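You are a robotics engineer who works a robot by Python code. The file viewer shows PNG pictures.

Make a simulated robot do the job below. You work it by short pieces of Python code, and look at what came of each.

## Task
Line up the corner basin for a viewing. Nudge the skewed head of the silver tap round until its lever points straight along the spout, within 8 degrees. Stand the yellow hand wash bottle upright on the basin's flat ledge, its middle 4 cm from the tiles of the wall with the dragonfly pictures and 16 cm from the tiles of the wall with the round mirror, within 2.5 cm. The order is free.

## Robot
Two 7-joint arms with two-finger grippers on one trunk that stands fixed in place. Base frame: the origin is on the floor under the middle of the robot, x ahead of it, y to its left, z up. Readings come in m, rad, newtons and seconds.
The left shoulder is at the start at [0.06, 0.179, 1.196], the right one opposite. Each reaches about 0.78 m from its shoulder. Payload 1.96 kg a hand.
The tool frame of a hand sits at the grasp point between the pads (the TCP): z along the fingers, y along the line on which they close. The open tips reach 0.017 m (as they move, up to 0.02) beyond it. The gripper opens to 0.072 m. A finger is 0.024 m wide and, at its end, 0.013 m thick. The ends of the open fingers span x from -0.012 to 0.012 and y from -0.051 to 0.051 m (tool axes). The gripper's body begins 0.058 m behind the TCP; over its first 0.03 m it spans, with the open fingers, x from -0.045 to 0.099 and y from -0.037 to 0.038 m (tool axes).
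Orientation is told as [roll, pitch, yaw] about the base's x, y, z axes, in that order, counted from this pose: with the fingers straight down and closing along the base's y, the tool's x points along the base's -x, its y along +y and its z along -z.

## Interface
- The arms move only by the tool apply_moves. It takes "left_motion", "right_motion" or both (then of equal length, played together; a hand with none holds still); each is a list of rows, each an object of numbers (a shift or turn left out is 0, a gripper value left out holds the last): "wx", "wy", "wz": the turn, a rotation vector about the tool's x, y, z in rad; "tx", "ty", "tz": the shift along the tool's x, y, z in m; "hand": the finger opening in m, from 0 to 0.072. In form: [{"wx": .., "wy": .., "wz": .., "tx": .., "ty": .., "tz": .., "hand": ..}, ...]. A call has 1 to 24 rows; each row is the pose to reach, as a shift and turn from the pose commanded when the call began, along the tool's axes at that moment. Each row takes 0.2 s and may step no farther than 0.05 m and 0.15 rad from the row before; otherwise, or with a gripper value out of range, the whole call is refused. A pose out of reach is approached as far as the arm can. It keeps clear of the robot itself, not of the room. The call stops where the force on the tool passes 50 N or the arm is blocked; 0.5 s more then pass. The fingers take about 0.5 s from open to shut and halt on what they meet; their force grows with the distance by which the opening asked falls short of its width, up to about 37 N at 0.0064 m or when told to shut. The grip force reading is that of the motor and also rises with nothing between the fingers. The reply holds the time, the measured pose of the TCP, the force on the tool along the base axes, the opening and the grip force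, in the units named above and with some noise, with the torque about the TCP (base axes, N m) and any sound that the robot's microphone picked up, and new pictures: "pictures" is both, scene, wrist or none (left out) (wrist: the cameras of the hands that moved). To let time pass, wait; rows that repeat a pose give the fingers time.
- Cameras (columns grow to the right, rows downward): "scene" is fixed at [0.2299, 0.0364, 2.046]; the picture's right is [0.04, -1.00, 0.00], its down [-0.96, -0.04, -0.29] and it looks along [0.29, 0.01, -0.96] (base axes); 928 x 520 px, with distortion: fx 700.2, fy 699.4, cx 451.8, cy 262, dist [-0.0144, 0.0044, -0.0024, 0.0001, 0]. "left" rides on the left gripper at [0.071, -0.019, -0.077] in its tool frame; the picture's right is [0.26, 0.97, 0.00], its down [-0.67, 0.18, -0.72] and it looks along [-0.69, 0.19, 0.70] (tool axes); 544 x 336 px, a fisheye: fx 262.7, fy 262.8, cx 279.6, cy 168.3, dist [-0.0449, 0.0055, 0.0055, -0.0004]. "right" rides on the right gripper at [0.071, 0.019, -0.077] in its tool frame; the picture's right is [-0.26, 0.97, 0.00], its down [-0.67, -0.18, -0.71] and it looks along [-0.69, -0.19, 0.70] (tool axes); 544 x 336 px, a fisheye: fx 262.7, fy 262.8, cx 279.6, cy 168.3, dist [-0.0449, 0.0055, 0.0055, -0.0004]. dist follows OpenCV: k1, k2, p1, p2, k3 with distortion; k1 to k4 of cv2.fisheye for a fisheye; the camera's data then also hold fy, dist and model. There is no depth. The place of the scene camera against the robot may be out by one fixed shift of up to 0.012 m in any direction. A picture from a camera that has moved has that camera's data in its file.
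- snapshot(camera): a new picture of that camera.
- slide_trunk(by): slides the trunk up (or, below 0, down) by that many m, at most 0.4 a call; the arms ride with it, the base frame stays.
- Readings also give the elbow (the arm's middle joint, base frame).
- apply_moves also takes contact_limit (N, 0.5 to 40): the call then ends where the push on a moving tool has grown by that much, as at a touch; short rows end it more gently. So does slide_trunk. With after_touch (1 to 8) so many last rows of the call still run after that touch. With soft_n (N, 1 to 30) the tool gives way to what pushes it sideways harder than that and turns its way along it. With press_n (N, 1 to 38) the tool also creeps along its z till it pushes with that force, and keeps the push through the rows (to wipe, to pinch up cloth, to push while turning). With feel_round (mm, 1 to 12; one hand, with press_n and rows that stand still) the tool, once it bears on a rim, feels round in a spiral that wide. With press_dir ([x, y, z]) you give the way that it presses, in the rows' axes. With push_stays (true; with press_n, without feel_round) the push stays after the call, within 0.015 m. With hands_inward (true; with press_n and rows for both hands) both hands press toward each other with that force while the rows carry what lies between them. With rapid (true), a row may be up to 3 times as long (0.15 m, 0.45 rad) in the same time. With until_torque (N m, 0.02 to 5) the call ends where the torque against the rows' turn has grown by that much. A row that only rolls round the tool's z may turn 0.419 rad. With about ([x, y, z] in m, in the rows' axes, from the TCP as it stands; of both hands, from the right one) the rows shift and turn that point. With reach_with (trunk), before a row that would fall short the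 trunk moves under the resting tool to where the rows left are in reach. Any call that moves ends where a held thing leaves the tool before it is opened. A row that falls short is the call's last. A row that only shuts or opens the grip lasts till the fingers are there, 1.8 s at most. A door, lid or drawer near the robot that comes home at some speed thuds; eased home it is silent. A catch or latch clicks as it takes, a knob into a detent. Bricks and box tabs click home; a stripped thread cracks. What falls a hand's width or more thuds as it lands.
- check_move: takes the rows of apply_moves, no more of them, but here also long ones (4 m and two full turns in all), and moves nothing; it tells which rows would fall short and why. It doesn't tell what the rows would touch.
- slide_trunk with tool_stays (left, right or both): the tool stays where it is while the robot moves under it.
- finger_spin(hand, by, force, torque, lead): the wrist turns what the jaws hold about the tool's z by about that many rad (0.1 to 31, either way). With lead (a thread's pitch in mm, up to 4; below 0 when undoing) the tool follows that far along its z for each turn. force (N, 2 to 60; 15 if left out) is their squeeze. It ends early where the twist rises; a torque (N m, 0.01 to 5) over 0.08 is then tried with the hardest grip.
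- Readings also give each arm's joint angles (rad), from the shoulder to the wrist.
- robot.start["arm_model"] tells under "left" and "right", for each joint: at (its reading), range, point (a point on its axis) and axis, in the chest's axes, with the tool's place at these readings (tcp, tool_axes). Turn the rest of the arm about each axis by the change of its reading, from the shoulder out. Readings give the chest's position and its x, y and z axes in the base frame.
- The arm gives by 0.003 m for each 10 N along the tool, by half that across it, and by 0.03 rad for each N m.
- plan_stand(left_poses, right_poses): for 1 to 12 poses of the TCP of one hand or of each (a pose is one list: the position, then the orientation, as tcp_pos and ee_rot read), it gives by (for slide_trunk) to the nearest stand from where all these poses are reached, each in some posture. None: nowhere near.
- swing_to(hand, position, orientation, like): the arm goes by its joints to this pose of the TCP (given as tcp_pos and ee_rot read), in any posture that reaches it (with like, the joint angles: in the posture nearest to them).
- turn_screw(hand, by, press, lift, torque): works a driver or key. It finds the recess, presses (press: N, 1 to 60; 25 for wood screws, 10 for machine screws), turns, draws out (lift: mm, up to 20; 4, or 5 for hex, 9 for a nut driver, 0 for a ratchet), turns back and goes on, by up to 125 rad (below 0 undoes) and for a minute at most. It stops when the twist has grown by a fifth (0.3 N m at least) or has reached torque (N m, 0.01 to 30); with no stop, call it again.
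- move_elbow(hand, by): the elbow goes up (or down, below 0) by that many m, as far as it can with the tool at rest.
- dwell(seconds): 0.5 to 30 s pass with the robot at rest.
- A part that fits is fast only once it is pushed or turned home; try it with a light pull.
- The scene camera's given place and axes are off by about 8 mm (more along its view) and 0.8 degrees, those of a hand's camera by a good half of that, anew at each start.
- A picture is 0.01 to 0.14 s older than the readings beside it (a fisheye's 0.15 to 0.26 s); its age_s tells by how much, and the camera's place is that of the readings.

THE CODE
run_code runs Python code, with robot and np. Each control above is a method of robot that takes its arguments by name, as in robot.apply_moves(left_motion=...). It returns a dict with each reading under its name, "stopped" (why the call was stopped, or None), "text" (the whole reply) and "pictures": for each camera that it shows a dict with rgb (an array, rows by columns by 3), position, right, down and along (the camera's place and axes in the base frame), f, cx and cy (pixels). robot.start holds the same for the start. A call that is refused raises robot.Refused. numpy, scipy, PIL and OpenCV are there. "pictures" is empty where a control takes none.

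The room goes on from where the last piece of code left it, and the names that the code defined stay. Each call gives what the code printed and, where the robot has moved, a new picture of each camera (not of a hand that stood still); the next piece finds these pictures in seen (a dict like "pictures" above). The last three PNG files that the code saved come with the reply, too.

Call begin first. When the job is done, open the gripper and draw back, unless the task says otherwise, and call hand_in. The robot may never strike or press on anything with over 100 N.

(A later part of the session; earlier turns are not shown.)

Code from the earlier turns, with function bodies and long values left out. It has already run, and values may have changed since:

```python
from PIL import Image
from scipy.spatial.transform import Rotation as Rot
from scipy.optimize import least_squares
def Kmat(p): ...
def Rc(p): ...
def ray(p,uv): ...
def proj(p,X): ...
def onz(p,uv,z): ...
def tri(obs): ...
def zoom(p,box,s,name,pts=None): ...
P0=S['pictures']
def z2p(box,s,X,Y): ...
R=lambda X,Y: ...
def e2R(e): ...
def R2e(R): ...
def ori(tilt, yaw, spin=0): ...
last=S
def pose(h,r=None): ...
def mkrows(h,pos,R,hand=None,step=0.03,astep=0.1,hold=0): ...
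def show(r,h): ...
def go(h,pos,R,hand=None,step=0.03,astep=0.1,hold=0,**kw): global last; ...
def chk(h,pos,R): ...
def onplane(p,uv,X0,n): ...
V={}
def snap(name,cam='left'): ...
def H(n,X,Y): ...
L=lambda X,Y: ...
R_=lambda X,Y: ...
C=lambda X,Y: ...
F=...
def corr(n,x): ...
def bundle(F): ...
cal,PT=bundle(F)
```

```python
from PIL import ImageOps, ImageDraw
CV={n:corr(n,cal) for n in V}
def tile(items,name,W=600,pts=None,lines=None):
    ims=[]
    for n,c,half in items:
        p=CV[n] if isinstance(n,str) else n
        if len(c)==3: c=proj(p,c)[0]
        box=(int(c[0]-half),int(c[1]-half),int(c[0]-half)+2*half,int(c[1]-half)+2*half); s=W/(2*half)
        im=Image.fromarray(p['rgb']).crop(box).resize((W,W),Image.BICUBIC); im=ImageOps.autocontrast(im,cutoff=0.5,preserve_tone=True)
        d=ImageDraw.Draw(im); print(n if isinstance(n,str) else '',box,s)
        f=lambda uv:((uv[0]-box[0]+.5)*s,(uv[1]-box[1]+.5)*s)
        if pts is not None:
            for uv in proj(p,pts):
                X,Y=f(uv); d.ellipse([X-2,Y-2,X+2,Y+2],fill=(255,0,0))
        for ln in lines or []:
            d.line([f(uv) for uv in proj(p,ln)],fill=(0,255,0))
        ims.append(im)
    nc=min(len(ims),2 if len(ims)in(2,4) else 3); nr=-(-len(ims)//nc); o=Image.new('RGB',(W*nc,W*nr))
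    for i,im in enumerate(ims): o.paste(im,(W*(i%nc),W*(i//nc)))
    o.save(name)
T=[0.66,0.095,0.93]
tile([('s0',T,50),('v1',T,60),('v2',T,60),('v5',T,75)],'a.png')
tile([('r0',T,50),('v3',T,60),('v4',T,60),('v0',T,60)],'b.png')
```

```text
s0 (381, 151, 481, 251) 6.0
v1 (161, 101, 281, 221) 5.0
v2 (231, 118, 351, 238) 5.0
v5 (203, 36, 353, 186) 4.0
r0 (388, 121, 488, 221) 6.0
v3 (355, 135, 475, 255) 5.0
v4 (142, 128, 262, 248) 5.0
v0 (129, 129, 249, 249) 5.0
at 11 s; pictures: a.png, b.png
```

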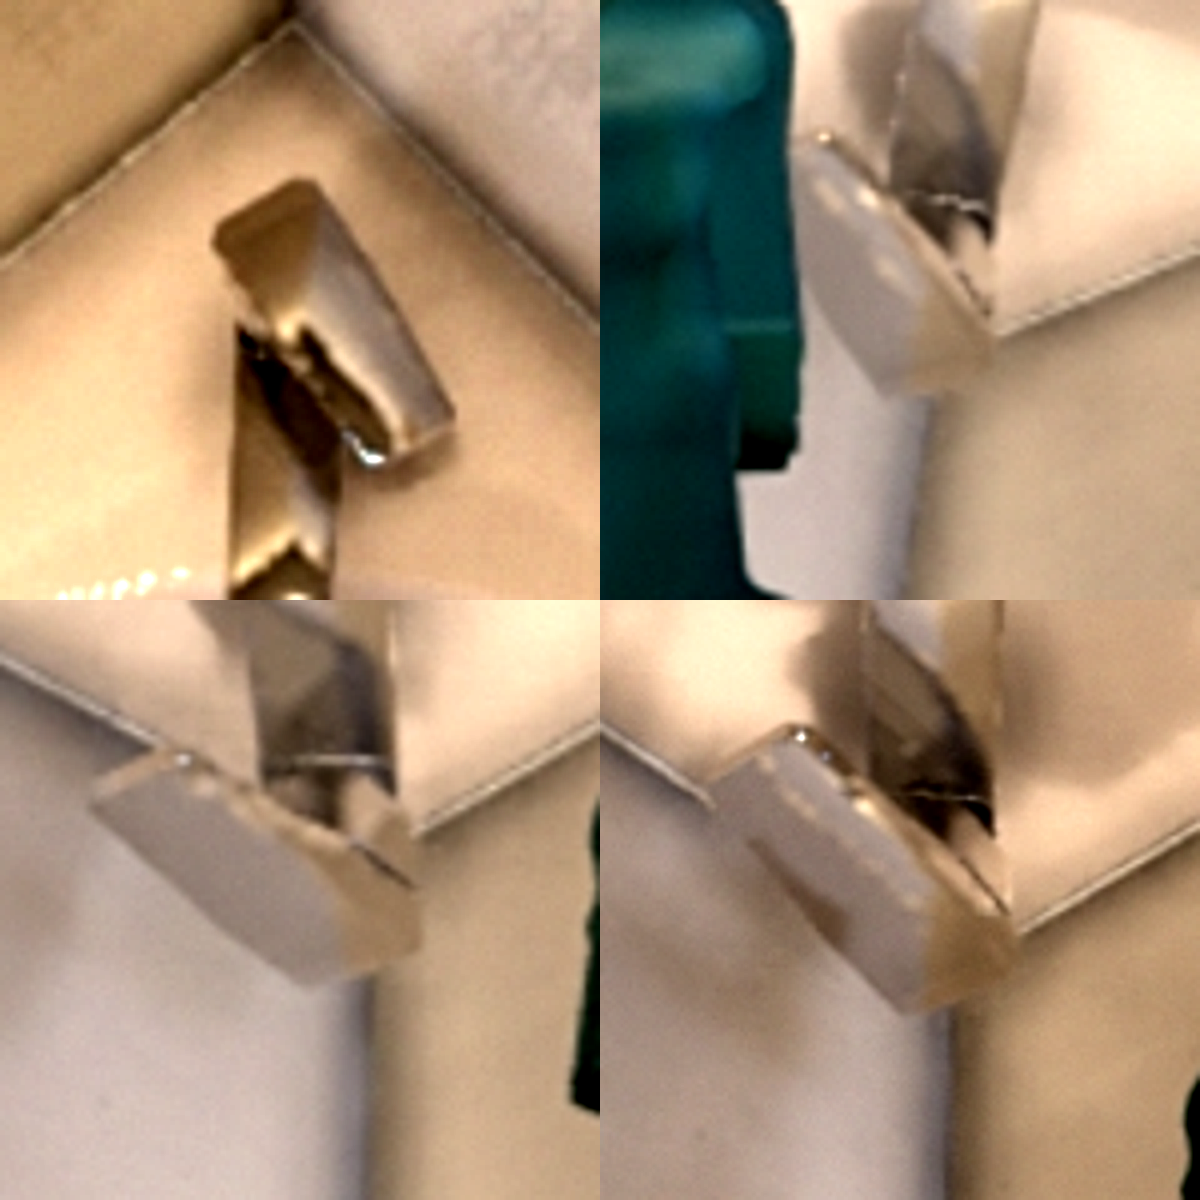

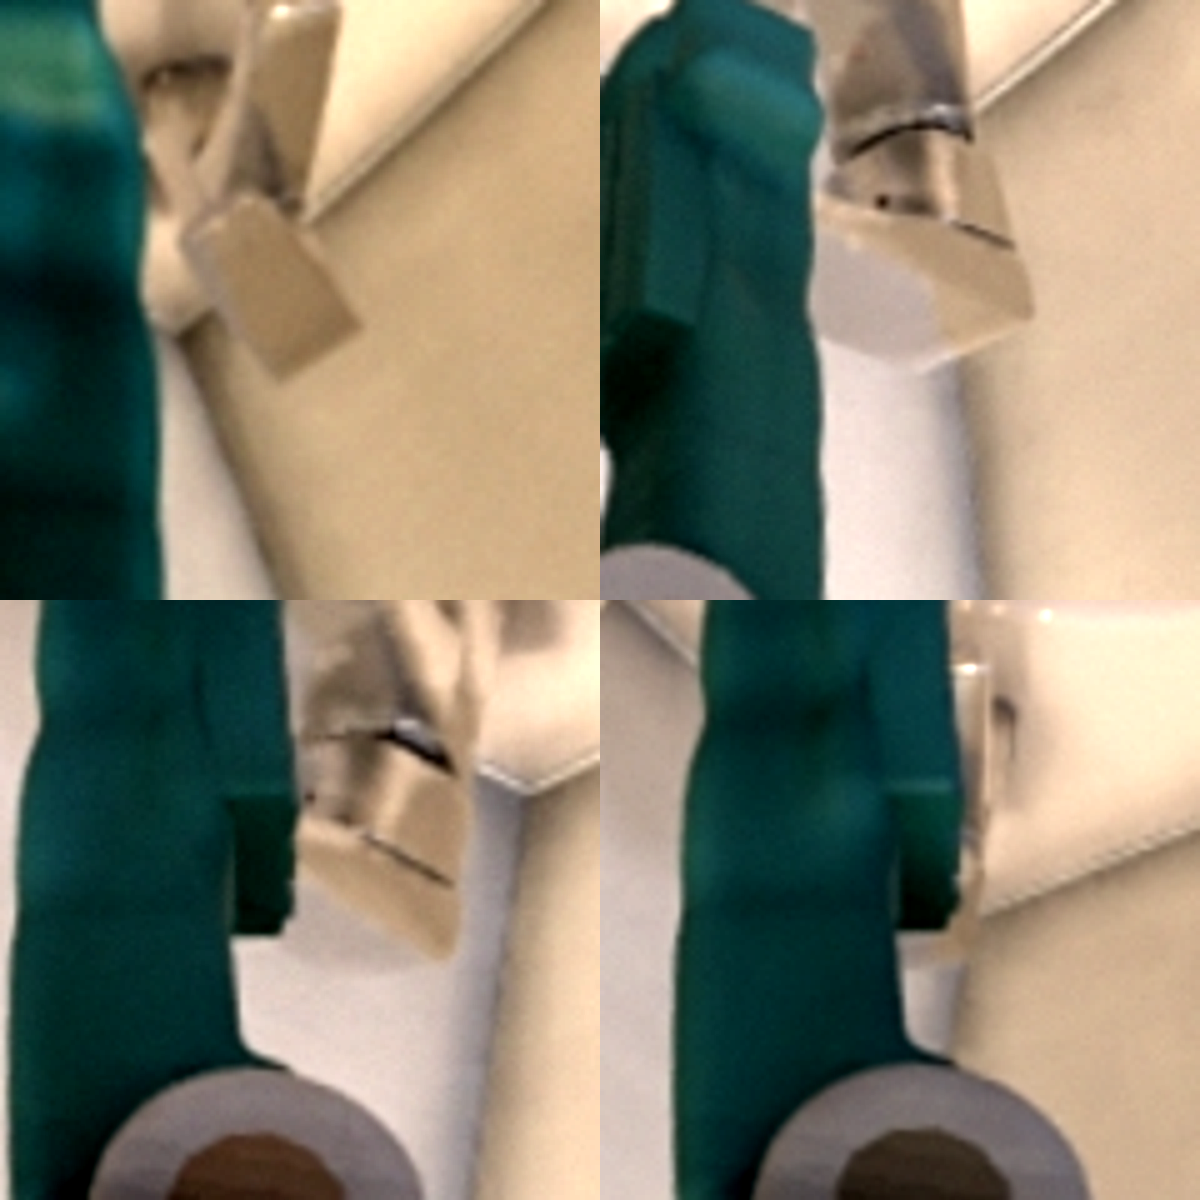

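```python
B={'s0':((381,151),6,0,0),'v1':((161,101),5,600,0),'v2':((231,118),5,0,600),'v5':((203,36),4,600,600),'r0':((388,121),6,0,0),'v3':((355,135),5,600,0),'v4':((142,128),5,0,600)}
def Q(n,X,Y):
    b,s,ox,oy=B[n]; return (CV[n],z2p(b,s,X-ox,Y-oy))
G={'tipL':[Q('s0',378,470),Q('v1',822,132),Q('v2',180,752),Q('v5',797,726),Q('r0',255,195)],
'tipR':[Q('s0',457,422),Q('v2',90,800),Q('v5',705,785),Q('r0',185,238)],
'backR':[Q('s0',312,178),Q('v1',890,398),Q('v2',303,988),Q('v5',903,1015),Q('r0',280,383),Q('v3',918,372)],
'backL':[Q('s0',212,230),Q('v1',992,370),Q('v2',420,955),Q('v5',1012,975),Q('r0',362,325),Q('v3',1033,315),Q('v4',452,962)]}
TP={}
for k,o in G.items():
    TP[k],e=tri(o); print(k,TP[k],e)
tip=(TP['tipL']+TP['tipR'])/2; bk=(TP['backL']+TP['backR'])/2
print(tip,bk,np.degrees(np.arctan2(*(tip-bk)[[1,0]])))
hh=lambda n,X,Y:(CV[n],z2p((0,0),2,X,Y))
print('spL',tri([hh('v1',499,183),hh('v2',612,194),hh('v3',840,208),hh('v5',608,28),(CV['s0'],z2p((220,40),3,598,638)),(CV['r0'],z2p((270,0),4,698,481))]))
print('spR',tri([hh('v1',455,179),hh('v2',558,195),hh('v3',779,224),hh('v5',541,27),(CV['s0'],z2p((220,40),3,649,642)),(CV['r0'],z2p((270,0),4,638,478))]))
def circ(c,r,z,n=40):
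    a=np.linspace(0,2*np.pi,n); return np.stack([c[0]+r*np.cos(a),c[1]+r*np.sin(a),np.full(n,z)],1)
bc=PT['pump'][:2]
ln=[circ(bc,0.024,0.825),circ(bc,0.024,0.92)]
Bc=[*bc,0.89]
tile([('s0',Bc,40),('v1',Bc,70),('v3',Bc,85),('v4',Bc,80),('v0',Bc,50),('r0',Bc,50)],'a.png',W=500,lines=ln)
```

```text
tipL [0.6144 0.0715 0.9241] [array([0.4, 0. ]), array([2.6, 1. ]), array([-1.2,  0.9]), array([-1.3, -1. ]), array([-0.2, -0.3])]
tipR [0.6301 0.0514 0.9229] [array([-0.5, -0. ]), array([-0.1,  0.2]), array([ 0.2, -1.5]), array([-0.4,  0.8])]
backR [0.6989 0.0946 0.9299] [array([0.2, 0.5]), array([-0.2,  0.6]), array([1.4, 0.1]), array([ 0.3, -0.8]), array([0.2, 0.8]), array([-1.4, -0.7])]
backL [0.681  0.1216 0.9299] [array([0.6, 0.9]), array([0.4, 1.4]), array([ 0.3, -0.7]), array([ 0.9, -1.6]), array([0.2, 1.5]), array([-1.5,  0.5]), array([ 1., -1.])]
[0.6223 0.0614 0.9235] [0.69   0.1081 0.9299] -145.397364913587
spL (array([0.5812, 0.113 , 0.8849]), [array([1.4, 3. ]), array([ 0.9, -0.4]), array([-0.6,  1.4]), array([-1. , -0.4]), array([0.5, 1.3]), array([-0.6, -0.8])])
spR (array([0.5826, 0.085 , 0.882 ]), [array([1.1, 0.3]), array([-0.3, -0.9]), array([-1.5, -0.8]), array([-0. , -0.5]), array([-0.2,  0.4]), array([0. , 1.7])])
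s0 (478, 217, 558, 297) 6.25
v1 (52, 5, 192, 145) 3.5714285714285716
v3 (159, 68, 329, 238) 2.9411764705882355
v4 (-11, 27, 149, 187) 3.125
v0 (64, 75, 164, 175) 5.0
r0 (300, 86, 400, 186) 5.0
at 11 s; pictures: a.png
```

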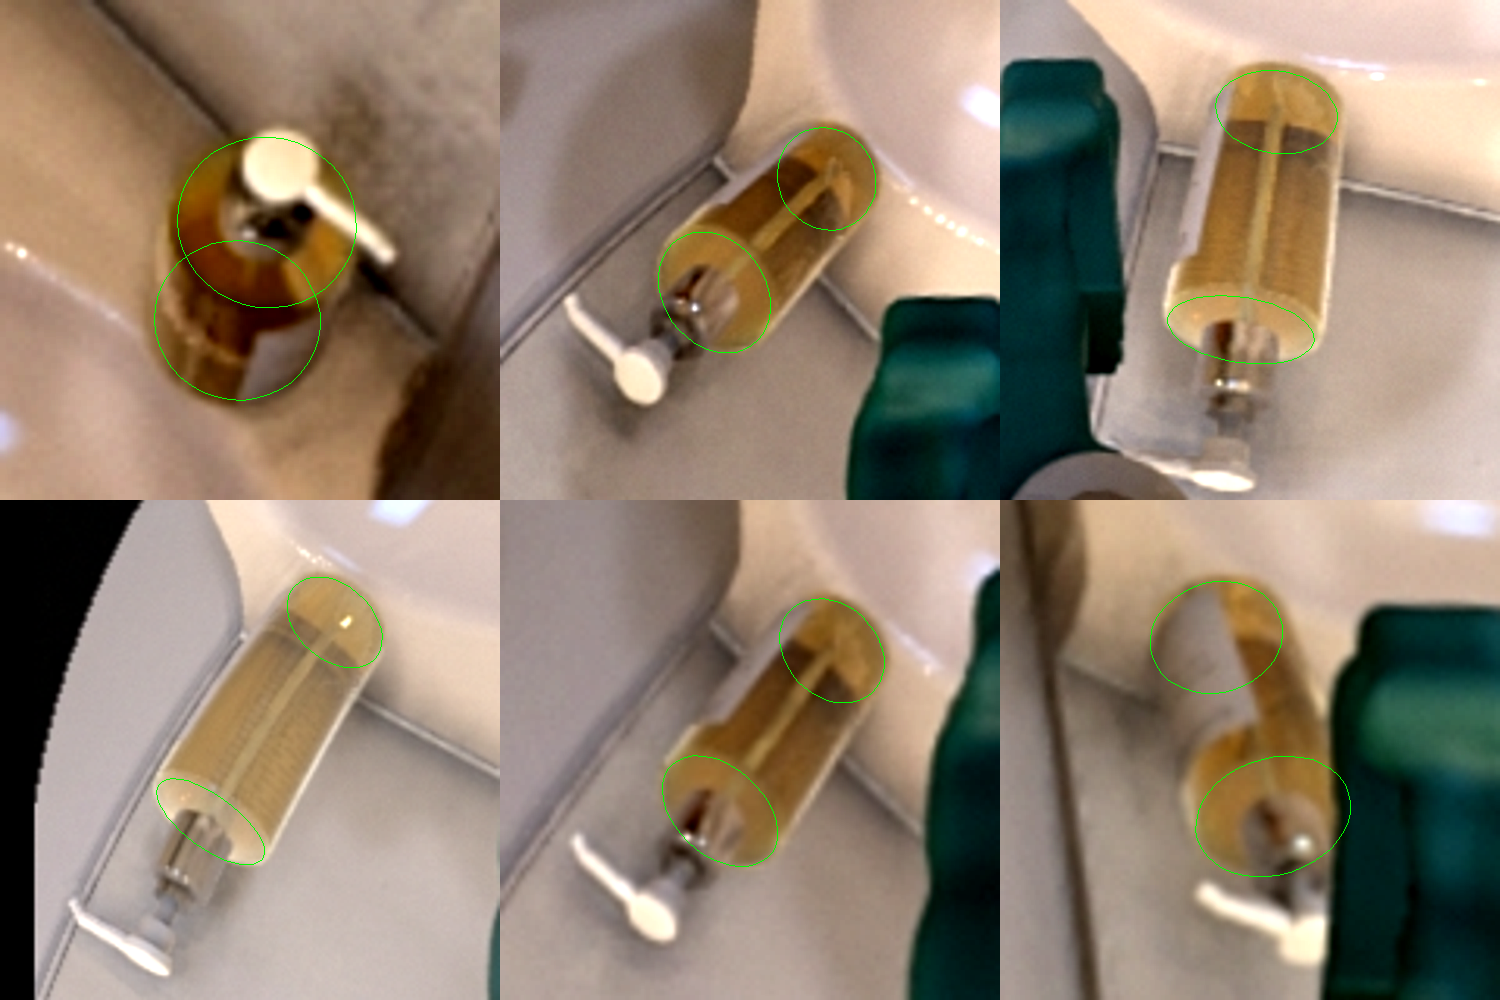

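```python
go('left',[0.50,0.10,1.06],ori(20,-15))
chk('left',[0.52,0.07,1.06],ori(65,-20))
go('left',[0.52,0.07,1.06],ori(65,-20),hand=0.052,hold=3)
snap('s1','scene'); snap('r1','right'); snap('v6')
for n in('s1','r1','v6'): CV[n]=corr(n,cal)
p,Rr=pose('left')
ax=[p+Rr@np.array(v) for v in[(0,0,0),(0,0.026,0),(0,-0.026,0),(0,0,-0.058),(0.071,-0.019,-0.077)]]
tile([('s1',p-Rr[:,2]*0.06,80),('r1',p-Rr[:,2]*0.06,100)],'a.png',W=700,pts=ax)
```

```text
t 11.9 stop None pos [0.4995, 0.0998, 1.0609] rot [  0.2 -20.  -15. ] F [-0.2, 0.4, -0.5] T [-0.01, -0.01, 0.01] gap 0.072 0.0 elb [0.1939, 0.1649, 1.4328] q [-0.049, 0.386, 0.131, 1.965, -0.044, 0.442, -0.065]
every row is in reach
t 14.2 stop None pos [0.5206, 0.0705, 1.0609] rot [ -0.6 -64.8 -19.4] F [0.0, 1.0, 0.0] T [0.02, -0.01, 0.02] gap 0.0517 0.0 elb [0.2211, 0.2115, 1.4123] q [0.302, 0.536, 0.482, 2.285, -0.148, -0.723, -0.197]
s1 (344, 207, 504, 367) 4.375
r1 (423, 57, 623, 257) 3.5
at 16 s; pictures: scene, left, a.png
```

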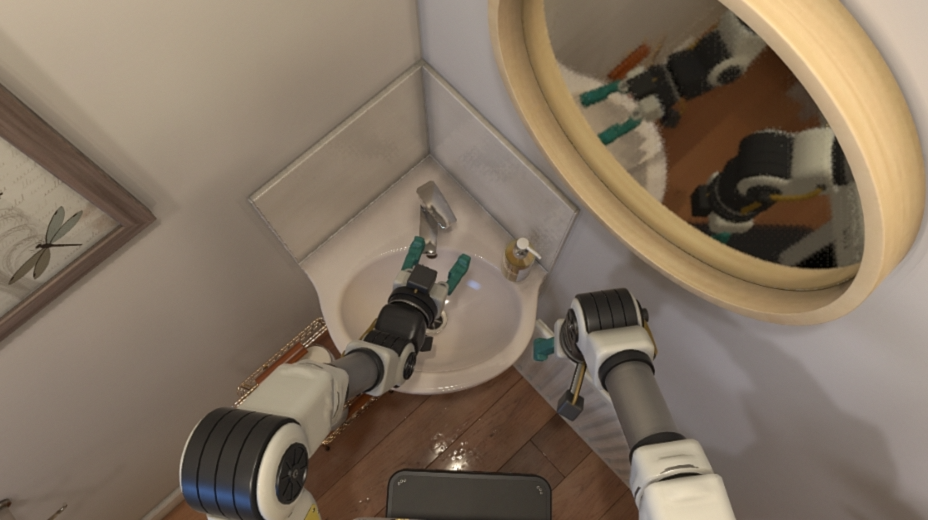

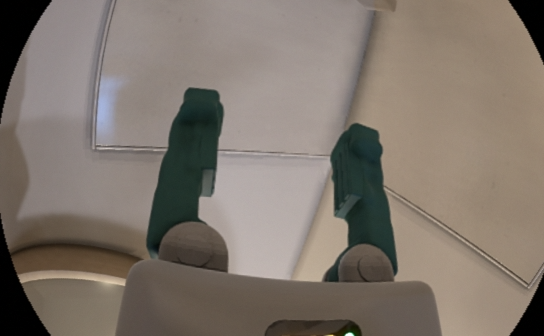

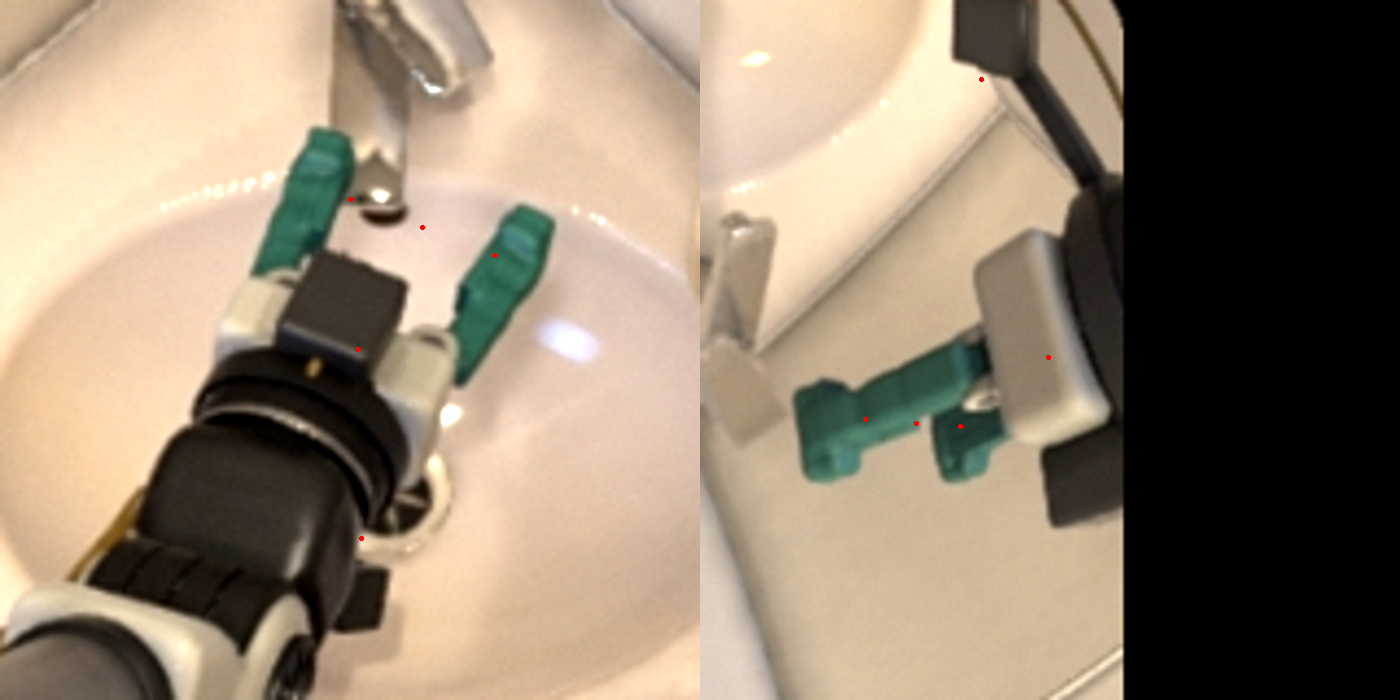

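```python
Rg=ori(55,-40); pg=np.array([0.5795,-0.0570,0.892])
pre=pg-Rg[:,2]*0.085
go('left',[0.50,0.02,1.02],Rg,hand=0.072)
go('left',pre,Rg,hand=0.072,hold=2,step=0.02)
CV['v7']=corr('v7',cal) if snap('v7') else None
snap('s2','scene'); CV['s2']=corr('s2',cal)
bc=np.array([0.580,-0.0575])
ln=[circ(bc,0.026,0.824),circ(bc,0.026,0.918)]
tile([('v7',[*bc,0.88],120),('s2',[*bc,0.9],70)],'a.png',W=700,lines=ln)
```

```text
t 16.9 stop None pos [0.4997, 0.0212, 1.0206] rot [  0.1 -55.4 -40.2] F [-0.5, -0.3, 0.7] T [-0.02, 0.01, 0.02] gap 0.0719 0.1 elb [0.2443, 0.2296, 1.3909] q [0.36, 0.665, 0.567, 2.183, -0.571, -0.475, -0.115]
t 18.5 stop None pos [0.5252, -0.0141, 0.94] rot [ -0.1 -54.8 -39.6] F [-1.1, -0.6, -0.1] T [0.0, 0.02, 0.02] gap 0.0719 0.1 elb [0.3001, 0.1966, 1.3219] q [0.143, 0.972, 0.435, 1.939, -0.442, -0.543, -0.253]
v7 (161, -65, 401, 175) 2.9166666666666665
s2 (448, 185, 588, 325) 5.0
at 20 s; pictures: scene, left, a.png
```

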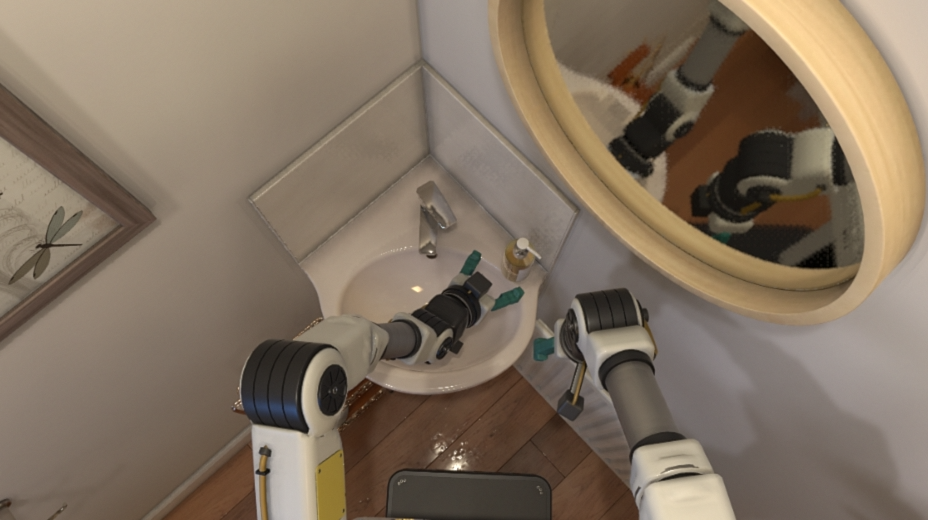

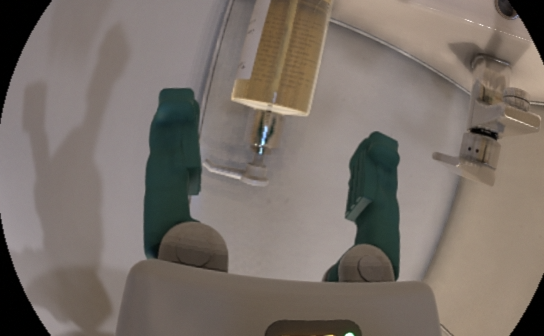

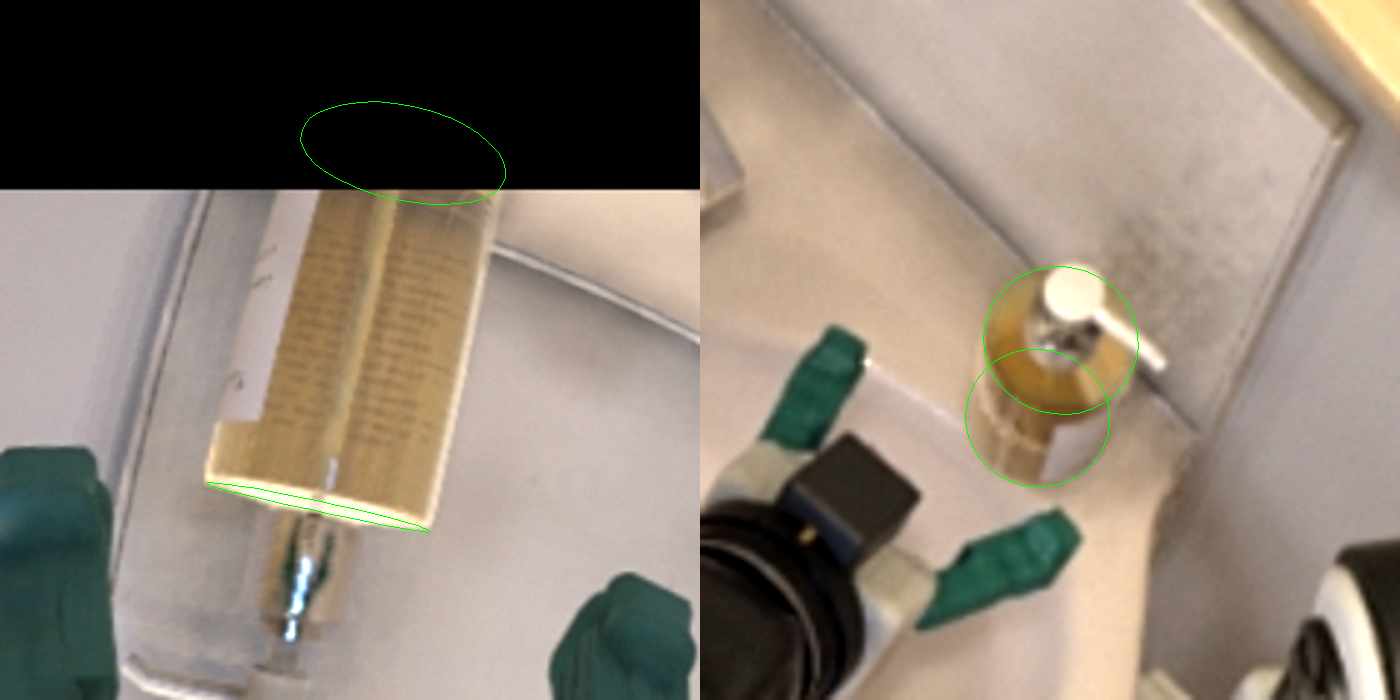

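```python
go('left',pg,Rg,step=0.01,hold=2,contact_limit=4)
snap('v8'); CV['v8']=corr('v8',cal); snap('s3','scene'); CV['s3']=corr('s3',cal)
tile([('v7',[0.66,0.095,0.89],75),('s3',[*bc,0.9],60)],'a.png',W=700,pts=list(TP.values()))
```

```text
t 23.5 stop None pos [0.5802, -0.0566, 0.891] rot [ -0.2 -54.7 -40.3] F [0.7, -0.8, 0.6] T [-0.03, -0.01, 0.01] gap 0.0719 0.0 elb [0.3246, 0.169, 1.2531] q [0.023, 1.236, 0.429, 1.546, -0.464, -0.419, -0.241]
v7 (407, 58, 557, 208) 4.666666666666667
s3 (458, 195, 578, 315) 5.833333333333333
at 25 s; pictures: scene, left, a.png
```

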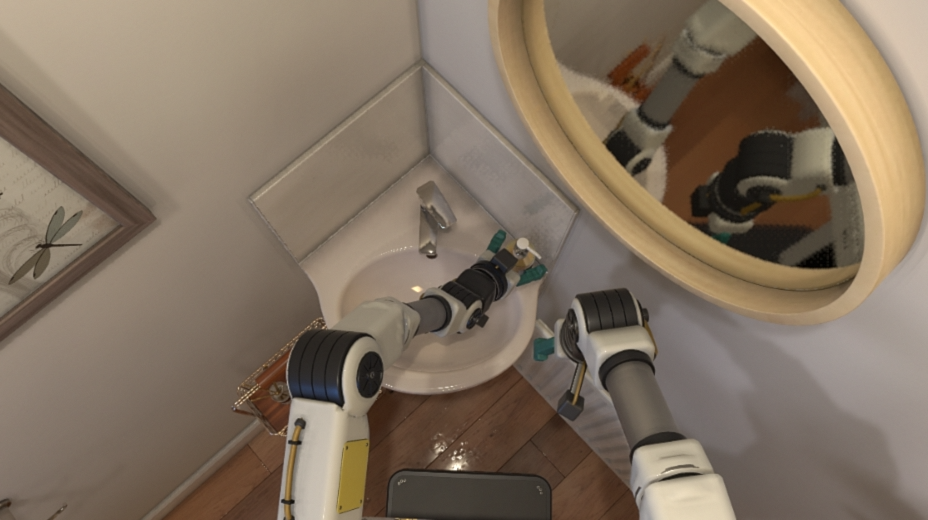

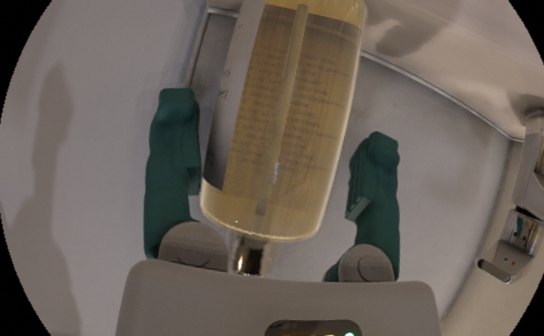

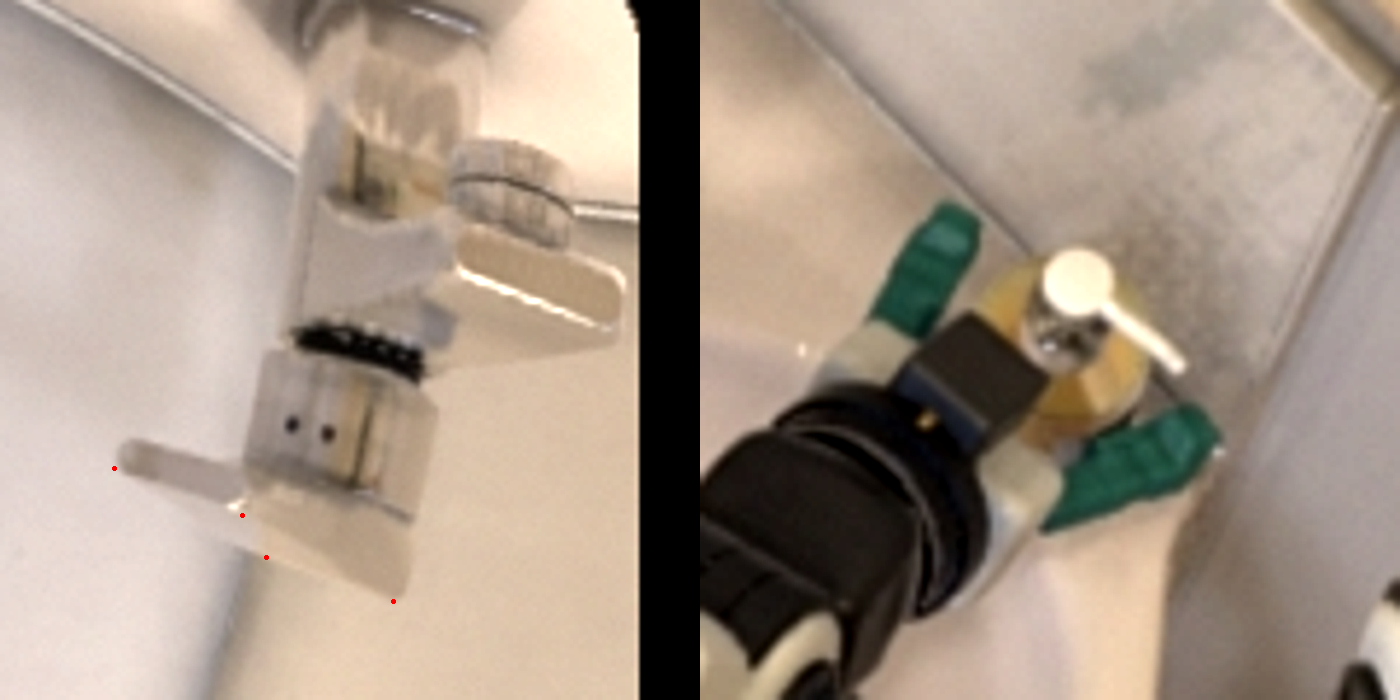

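```python
def grip(h,w,n=3):
    global last
    last=robot.apply_moves(**{h+'_motion':[{'hand':w}]*n}); show(last,h)
p,Rr=pose('left')
# bottle centre from silhouette rays in v8
def fitcyl(obs,r0=0.026,c0=None,fixr=False):
    def res(x):
        o=[]
        for cam,uv,sg in obs:
            a,d=ray(cam,uv); d2=d[:2]/np.linalg.norm(d[:2]); n=np.array([-d2[1],d2[0]])
            o.append(((a[:2]-x[:2])@n-sg*(r0 if fixr else x[2]))*1000)
        if fixr:o.append(x[2]-r0)
        return o
    s=least_squares(res,[*c0,r0]); return s.x,s.fun
x,e=fitcyl([(CV['v8'],(200,200),-1),(CV['v8'],(322,222),1),(CV['v8'],(242,2),-1),(CV['v8'],(366,10),1),(CV['v7'],(231.5,96),-1),(CV['v7'],(309,112),1),(CV['v7'],(332,2),1)],c0=bc)
print(x,e, Rr.T@(np.array([x[0],x[1],p[2]])-p))
grip('left',0.060)
```

```text
[ 0.5759 -0.0549  0.0252] [ 0.6395  0.6278 -0.3106 -0.5695 -0.3256  0.1605 -0.2155] [ 0.0026 -0.0015 -0.0036]
t 25.7 stop None pos [0.5801, -0.0566, 0.8909] rot [  0.4 -55.1 -40.6] F [0.5, 0.0, -0.2] T [-0.01, -0.01, -0.02] gap 0.06 0.2 elb [0.3246, 0.1706, 1.2524] q [0.019, 1.236, 0.426, 1.548, -0.459, -0.429, -0.246]
at 26 s; pictures: scene, left
```

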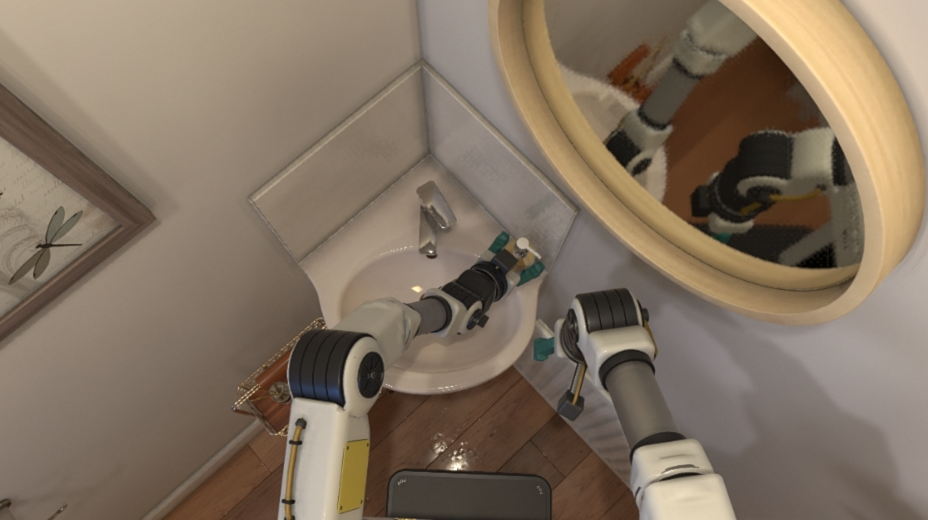

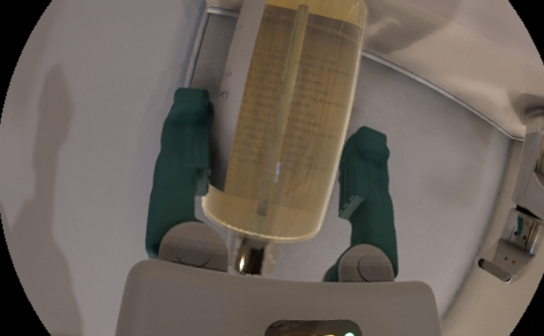

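```python
last=robot.apply_moves(left_motion=[{'ty':-0.0012,'tz':-0.001,'tx':0.0007,'hand':0.056}]*3); show(last,'left')
last=robot.apply_moves(left_motion=[{'hand':w} for w in (0.052,0.0475,0.0475,0.0475,0.0475)]); show(last,'left')
```

```text
t 26.4 stop None pos [0.578, -0.0563, 0.8916] rot [  0.3 -54.9 -40.4] F [-0.1, 0.8, 0.3] T [0.03, -0.03, 0.02] gap 0.0562 0.0 elb [0.3239, 0.1728, 1.2575] q [0.016, 1.23, 0.422, 1.557, -0.452, -0.435, -0.248]
t 27.8 stop None pos [0.5784, -0.0561, 0.8917] rot [  0.3 -54.9 -40.6] F [1.2, -0.3, 0.8] T [0.04, -0.08, -0.02] gap 0.0516 20.4 elb [0.3252, 0.1696, 1.2572] q [0.016, 1.23, 0.422, 1.555, -0.452, -0.433, -0.248]
at 28 s; pictures: scene, left
```

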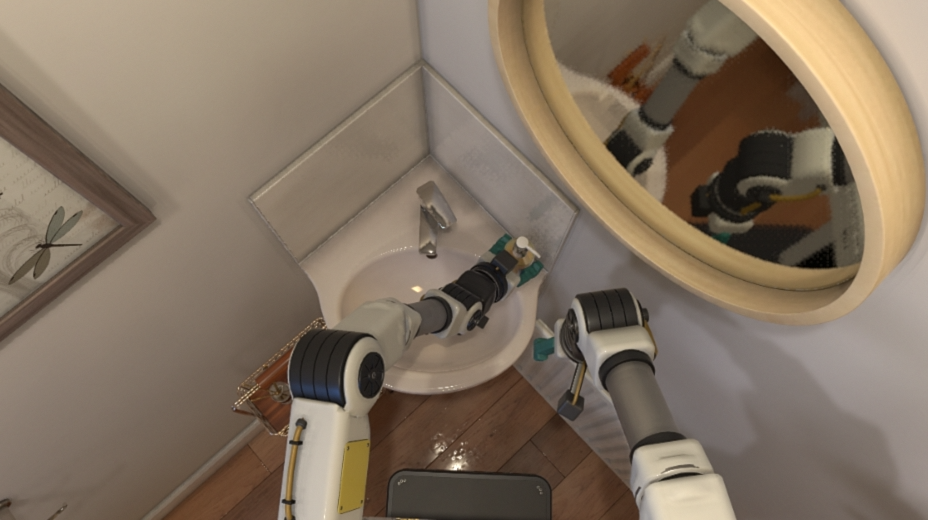

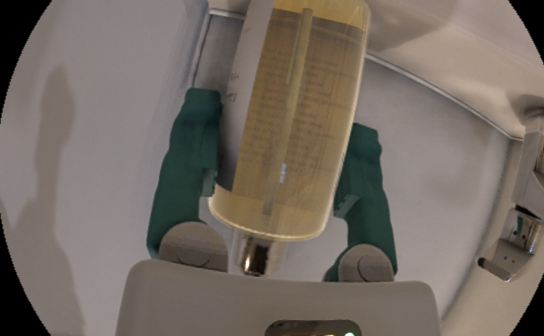

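```python
snap('g0'); p_g,R_g=pose('left')
go('left',p_g+[-0.004,0.004,0.03],Rg,step=0.01,hold=4)
snap('g1')
a=np.concatenate([V['g0']['rgb'],V['g1']['rgb']],1); Image.fromarray(a).resize((1632,504),Image.BICUBIC).save('a.png')
```

```text
t 30.0 stop None pos [0.5746, -0.0519, 0.9223] rot [ -0.7 -55.1 -39.3] F [-0.1, 0.2, -3.3] T [0.0, 0.04, 0.0] gap 0.0516 20.2 elb [0.3166, 0.1741, 1.284] q [0.042, 1.124, 0.436, 1.651, -0.429, -0.424, -0.234]
at 31 s; pictures: scene, left, a.png
```

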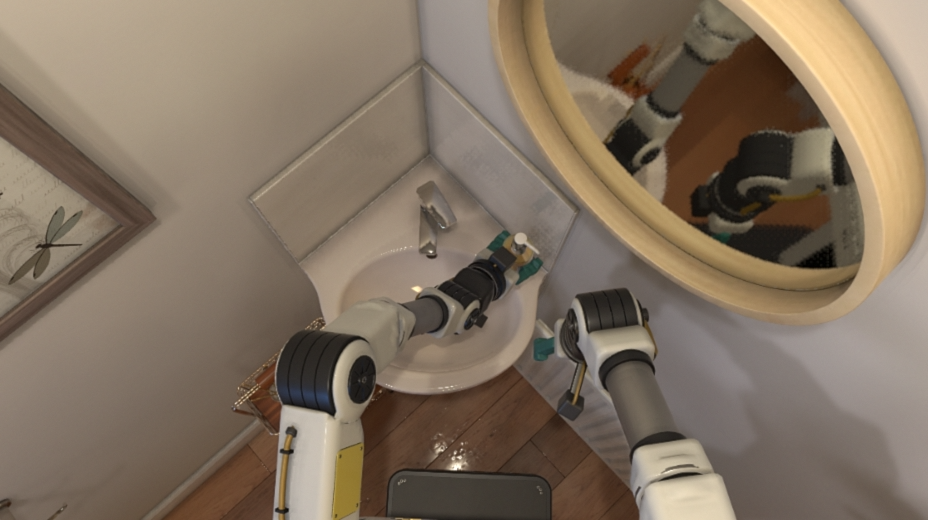

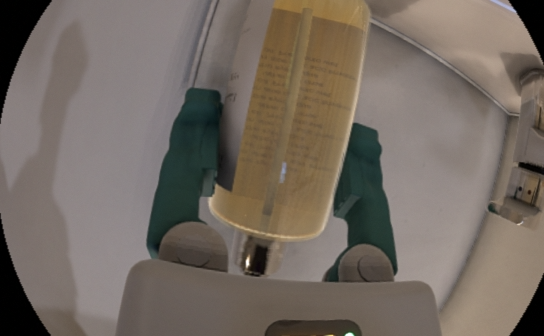

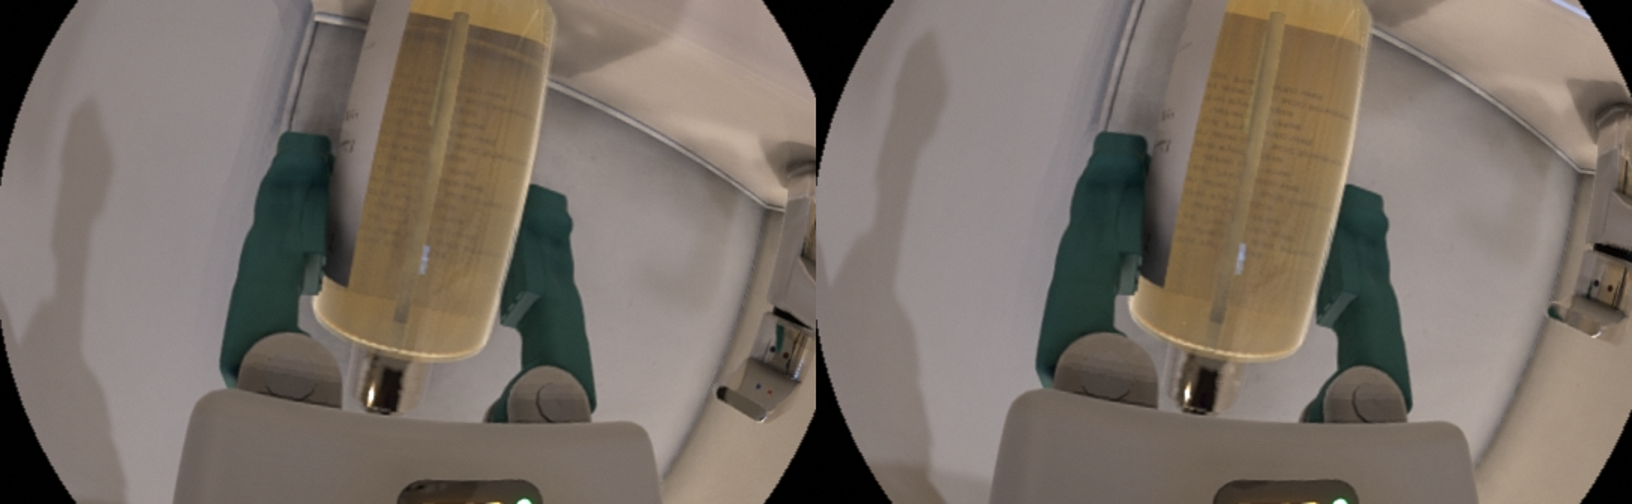

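```python
cor=np.array([0.799,0.109]); dL=np.array([np.cos(np.radians(135.3)),np.sin(np.radians(135.3))]); dR=np.array([np.cos(np.radians(225.2)),np.sin(np.radians(225.2))])
tg=cor+0.162*dL+0.045*dR; print(tg)
Rp=ori(55,17)
print(robot.plan_stand(left_poses=[[*tg,0.89,*R2e(Rp)],[*tg,0.98,*R2e(Rp)]])['text'])
go('left',[0.53,0.0,1.0],ori(55,-30),step=0.02,astep=0.06)
go('left',[0.53,0.13,1.01],ori(55,10),step=0.02,astep=0.06)
chk('left',[*tg,0.89],Rp)
go('left',[tg[0]-0.02,tg[1]-0.002,0.99],Rp,step=0.015,astep=0.06,hold=2)
```

```text
[0.6521 0.191 ]
by: -0.1
t 32.4 stop None pos [0.5305, 0.0, 0.9994] rot [  0.5 -55.2 -30.5] F [0.5, -1.3, -1.2] T [-0.01, 0.04, 0.03] gap 0.0516 19.8 elb [0.2639, 0.1807, 1.3772] q [0.065, 0.731, 0.384, 2.063, -0.171, -0.532, -0.234]
t 35.3 stop None pos [0.5269, 0.1299, 1.0103] rot [ -0.1 -54.7  10.1] F [-0.4, -0.7, -2.8] T [0.0, -0.01, 0.02] gap 0.0516 20.4 elb [0.2409, 0.1612, 1.4016] q [-0.061, 0.607, 0.183, 2.182, 0.621, -0.688, -0.361]
every row is in reach
t 37.7 stop None pos [0.6343, 0.1885, 0.9909] rot [ -0.1 -55.1  16.7] F [0.2, -0.2, -1.8] T [0.0, 0.03, 0.05] gap 0.0516 20.3 elb [0.2882, 0.17, 1.3438] q [-0.037, 0.867, 0.056, 1.709, 0.738, -0.489, -0.497]
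at 38 s; pictures: scene, left
```

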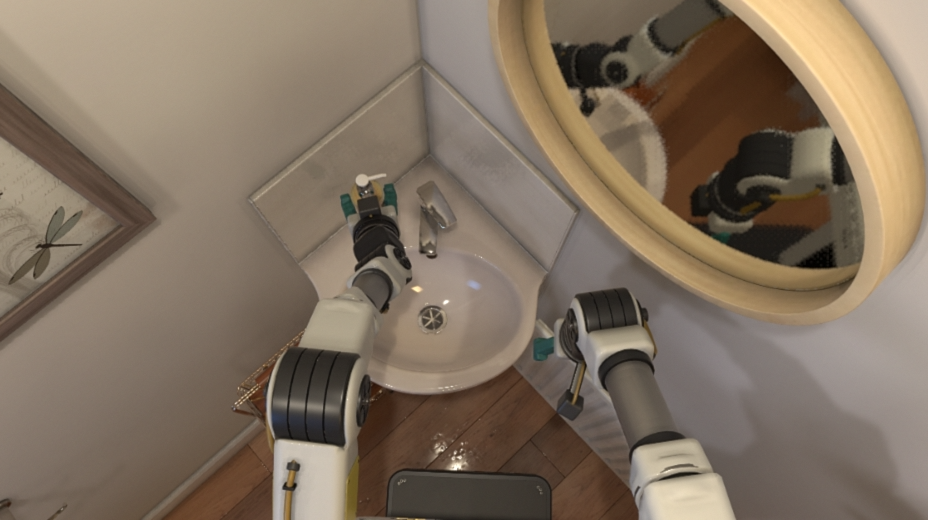

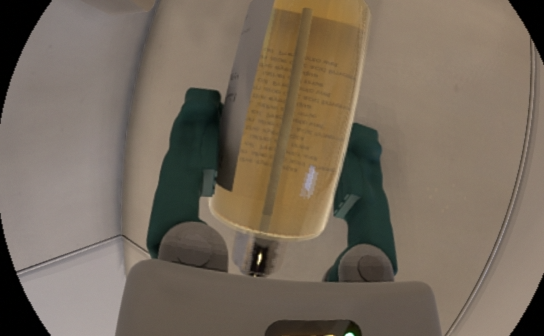

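```python
go('left',[tg[0]-0.005,tg[1],0.915],Rp,step=0.01,hold=3,contact_limit=4)
snap('s4','scene'); CV['s4']=corr('s4',cal)
p,Rr=pose('left')
ln=[circ(tg,0.026,0.824),np.array([[*(cor+dL*s),0.824] for s in np.linspace(0,.32,8)]),np.array([[*(cor+dL*s),p[2]] for s in np.linspace(0,.32,8)])]
tile([('s4',[0.62,0.16,0.9],70)],'a.png',W=1000,lines=ln)
```

```text
t 41.5 stop None pos [0.6469, 0.1921, 0.9142] rot [  0.1 -54.9  17.1] F [-0.3, 0.1, -2.0] T [-0.03, 0.01, 0.01] gap 0.0516 20.1 elb [0.3176, 0.1713, 1.2808] q [-0.021, 1.126, 0.068, 1.517, 0.658, -0.545, -0.428]
s4 (322, 158, 462, 298) 7.142857142857143
at 42 s; pictures: scene, left, a.png
```

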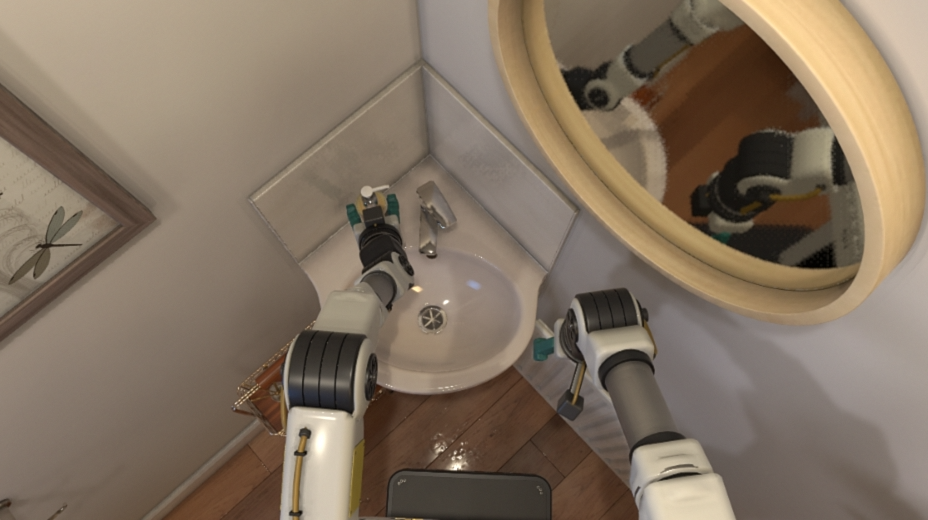

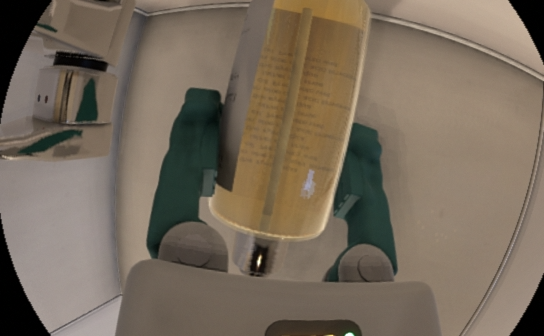

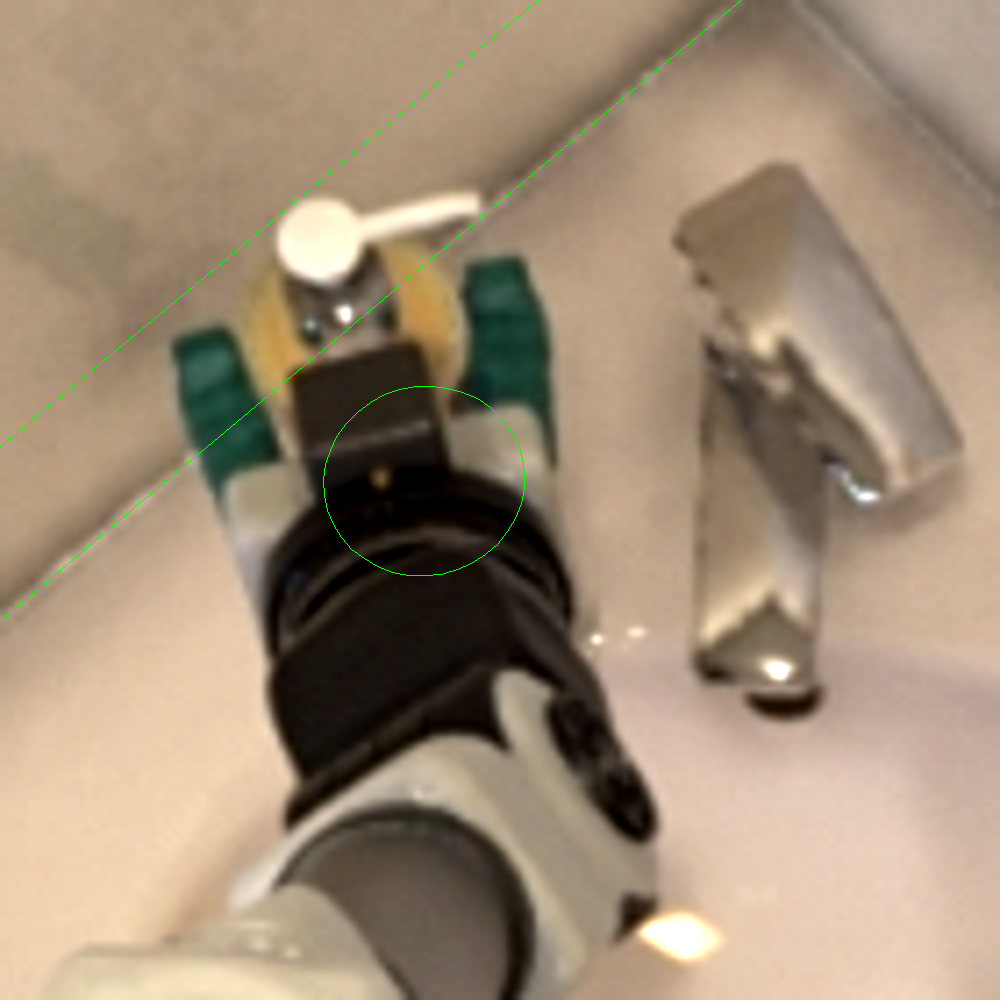

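```python
go('left',[0.653,0.191,0.899],Rp,step=0.005,hold=2,contact_limit=4)
r=robot.dwell(seconds=1.0); last=r; show(r,'left')
go('left',[0.653,0.191,0.887],Rp,step=0.001,hold=2,contact_limit=2.5)
r=robot.dwell(seconds=1.0); last=r; show(r,'left')
```

```text
t 43.4 stop None pos [0.6525, 0.1912, 0.8965] rot [  0.2 -54.9  17.1] F [0.2, -0.5, -2.7] T [0.0, 0.0, -0.03] gap 0.0516 20.7 elb [0.3241, 0.1716, 1.2641] q [-0.024, 1.19, 0.065, 1.449, 0.658, -0.539, -0.429]
t 44.4 stop None pos [0.6525, 0.1912, 0.8965] rot [  0.2 -54.9  17.1] F [-0.6, -0.9, -2.0] T [-0.02, -0.02, -0.01] gap 0.0516 20.2 elb [0.3241, 0.1716, 1.2641] q [-0.024, 1.19, 0.065, 1.449, 0.658, -0.539, -0.429]
t 47.0 stop stopped in row 10 (left hand): the force on the tool changed by as much as was asked; the commanded pose now lies on the row's line, as far along as the tool got pos [0.6541, 0.1909, 0.8917] rot [  0.3 -55.2  16.8] F [0.5, 0.3, 0.5] T [0.05, 0.03, -0.04] gap 0.0516 20.7 elb [0.3239, 0.1714, 1.2591] q [-0.026, 1.215, 0.065, 1.429, 0.648, -0.548, -0.424]
t 48.0 stop None pos [0.6541, 0.1909, 0.8917] rot [  0.3 -55.2  16.8] F [0.6, -0.3, -0.6] T [0.03, 0.04, -0.03] gap 0.0516 19.7 elb [0.3239, 0.1714, 1.2591] q [-0.026, 1.215, 0.065, 1.429, 0.648, -0.548, -0.424]
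at 48 s; pictures: scene, left
```

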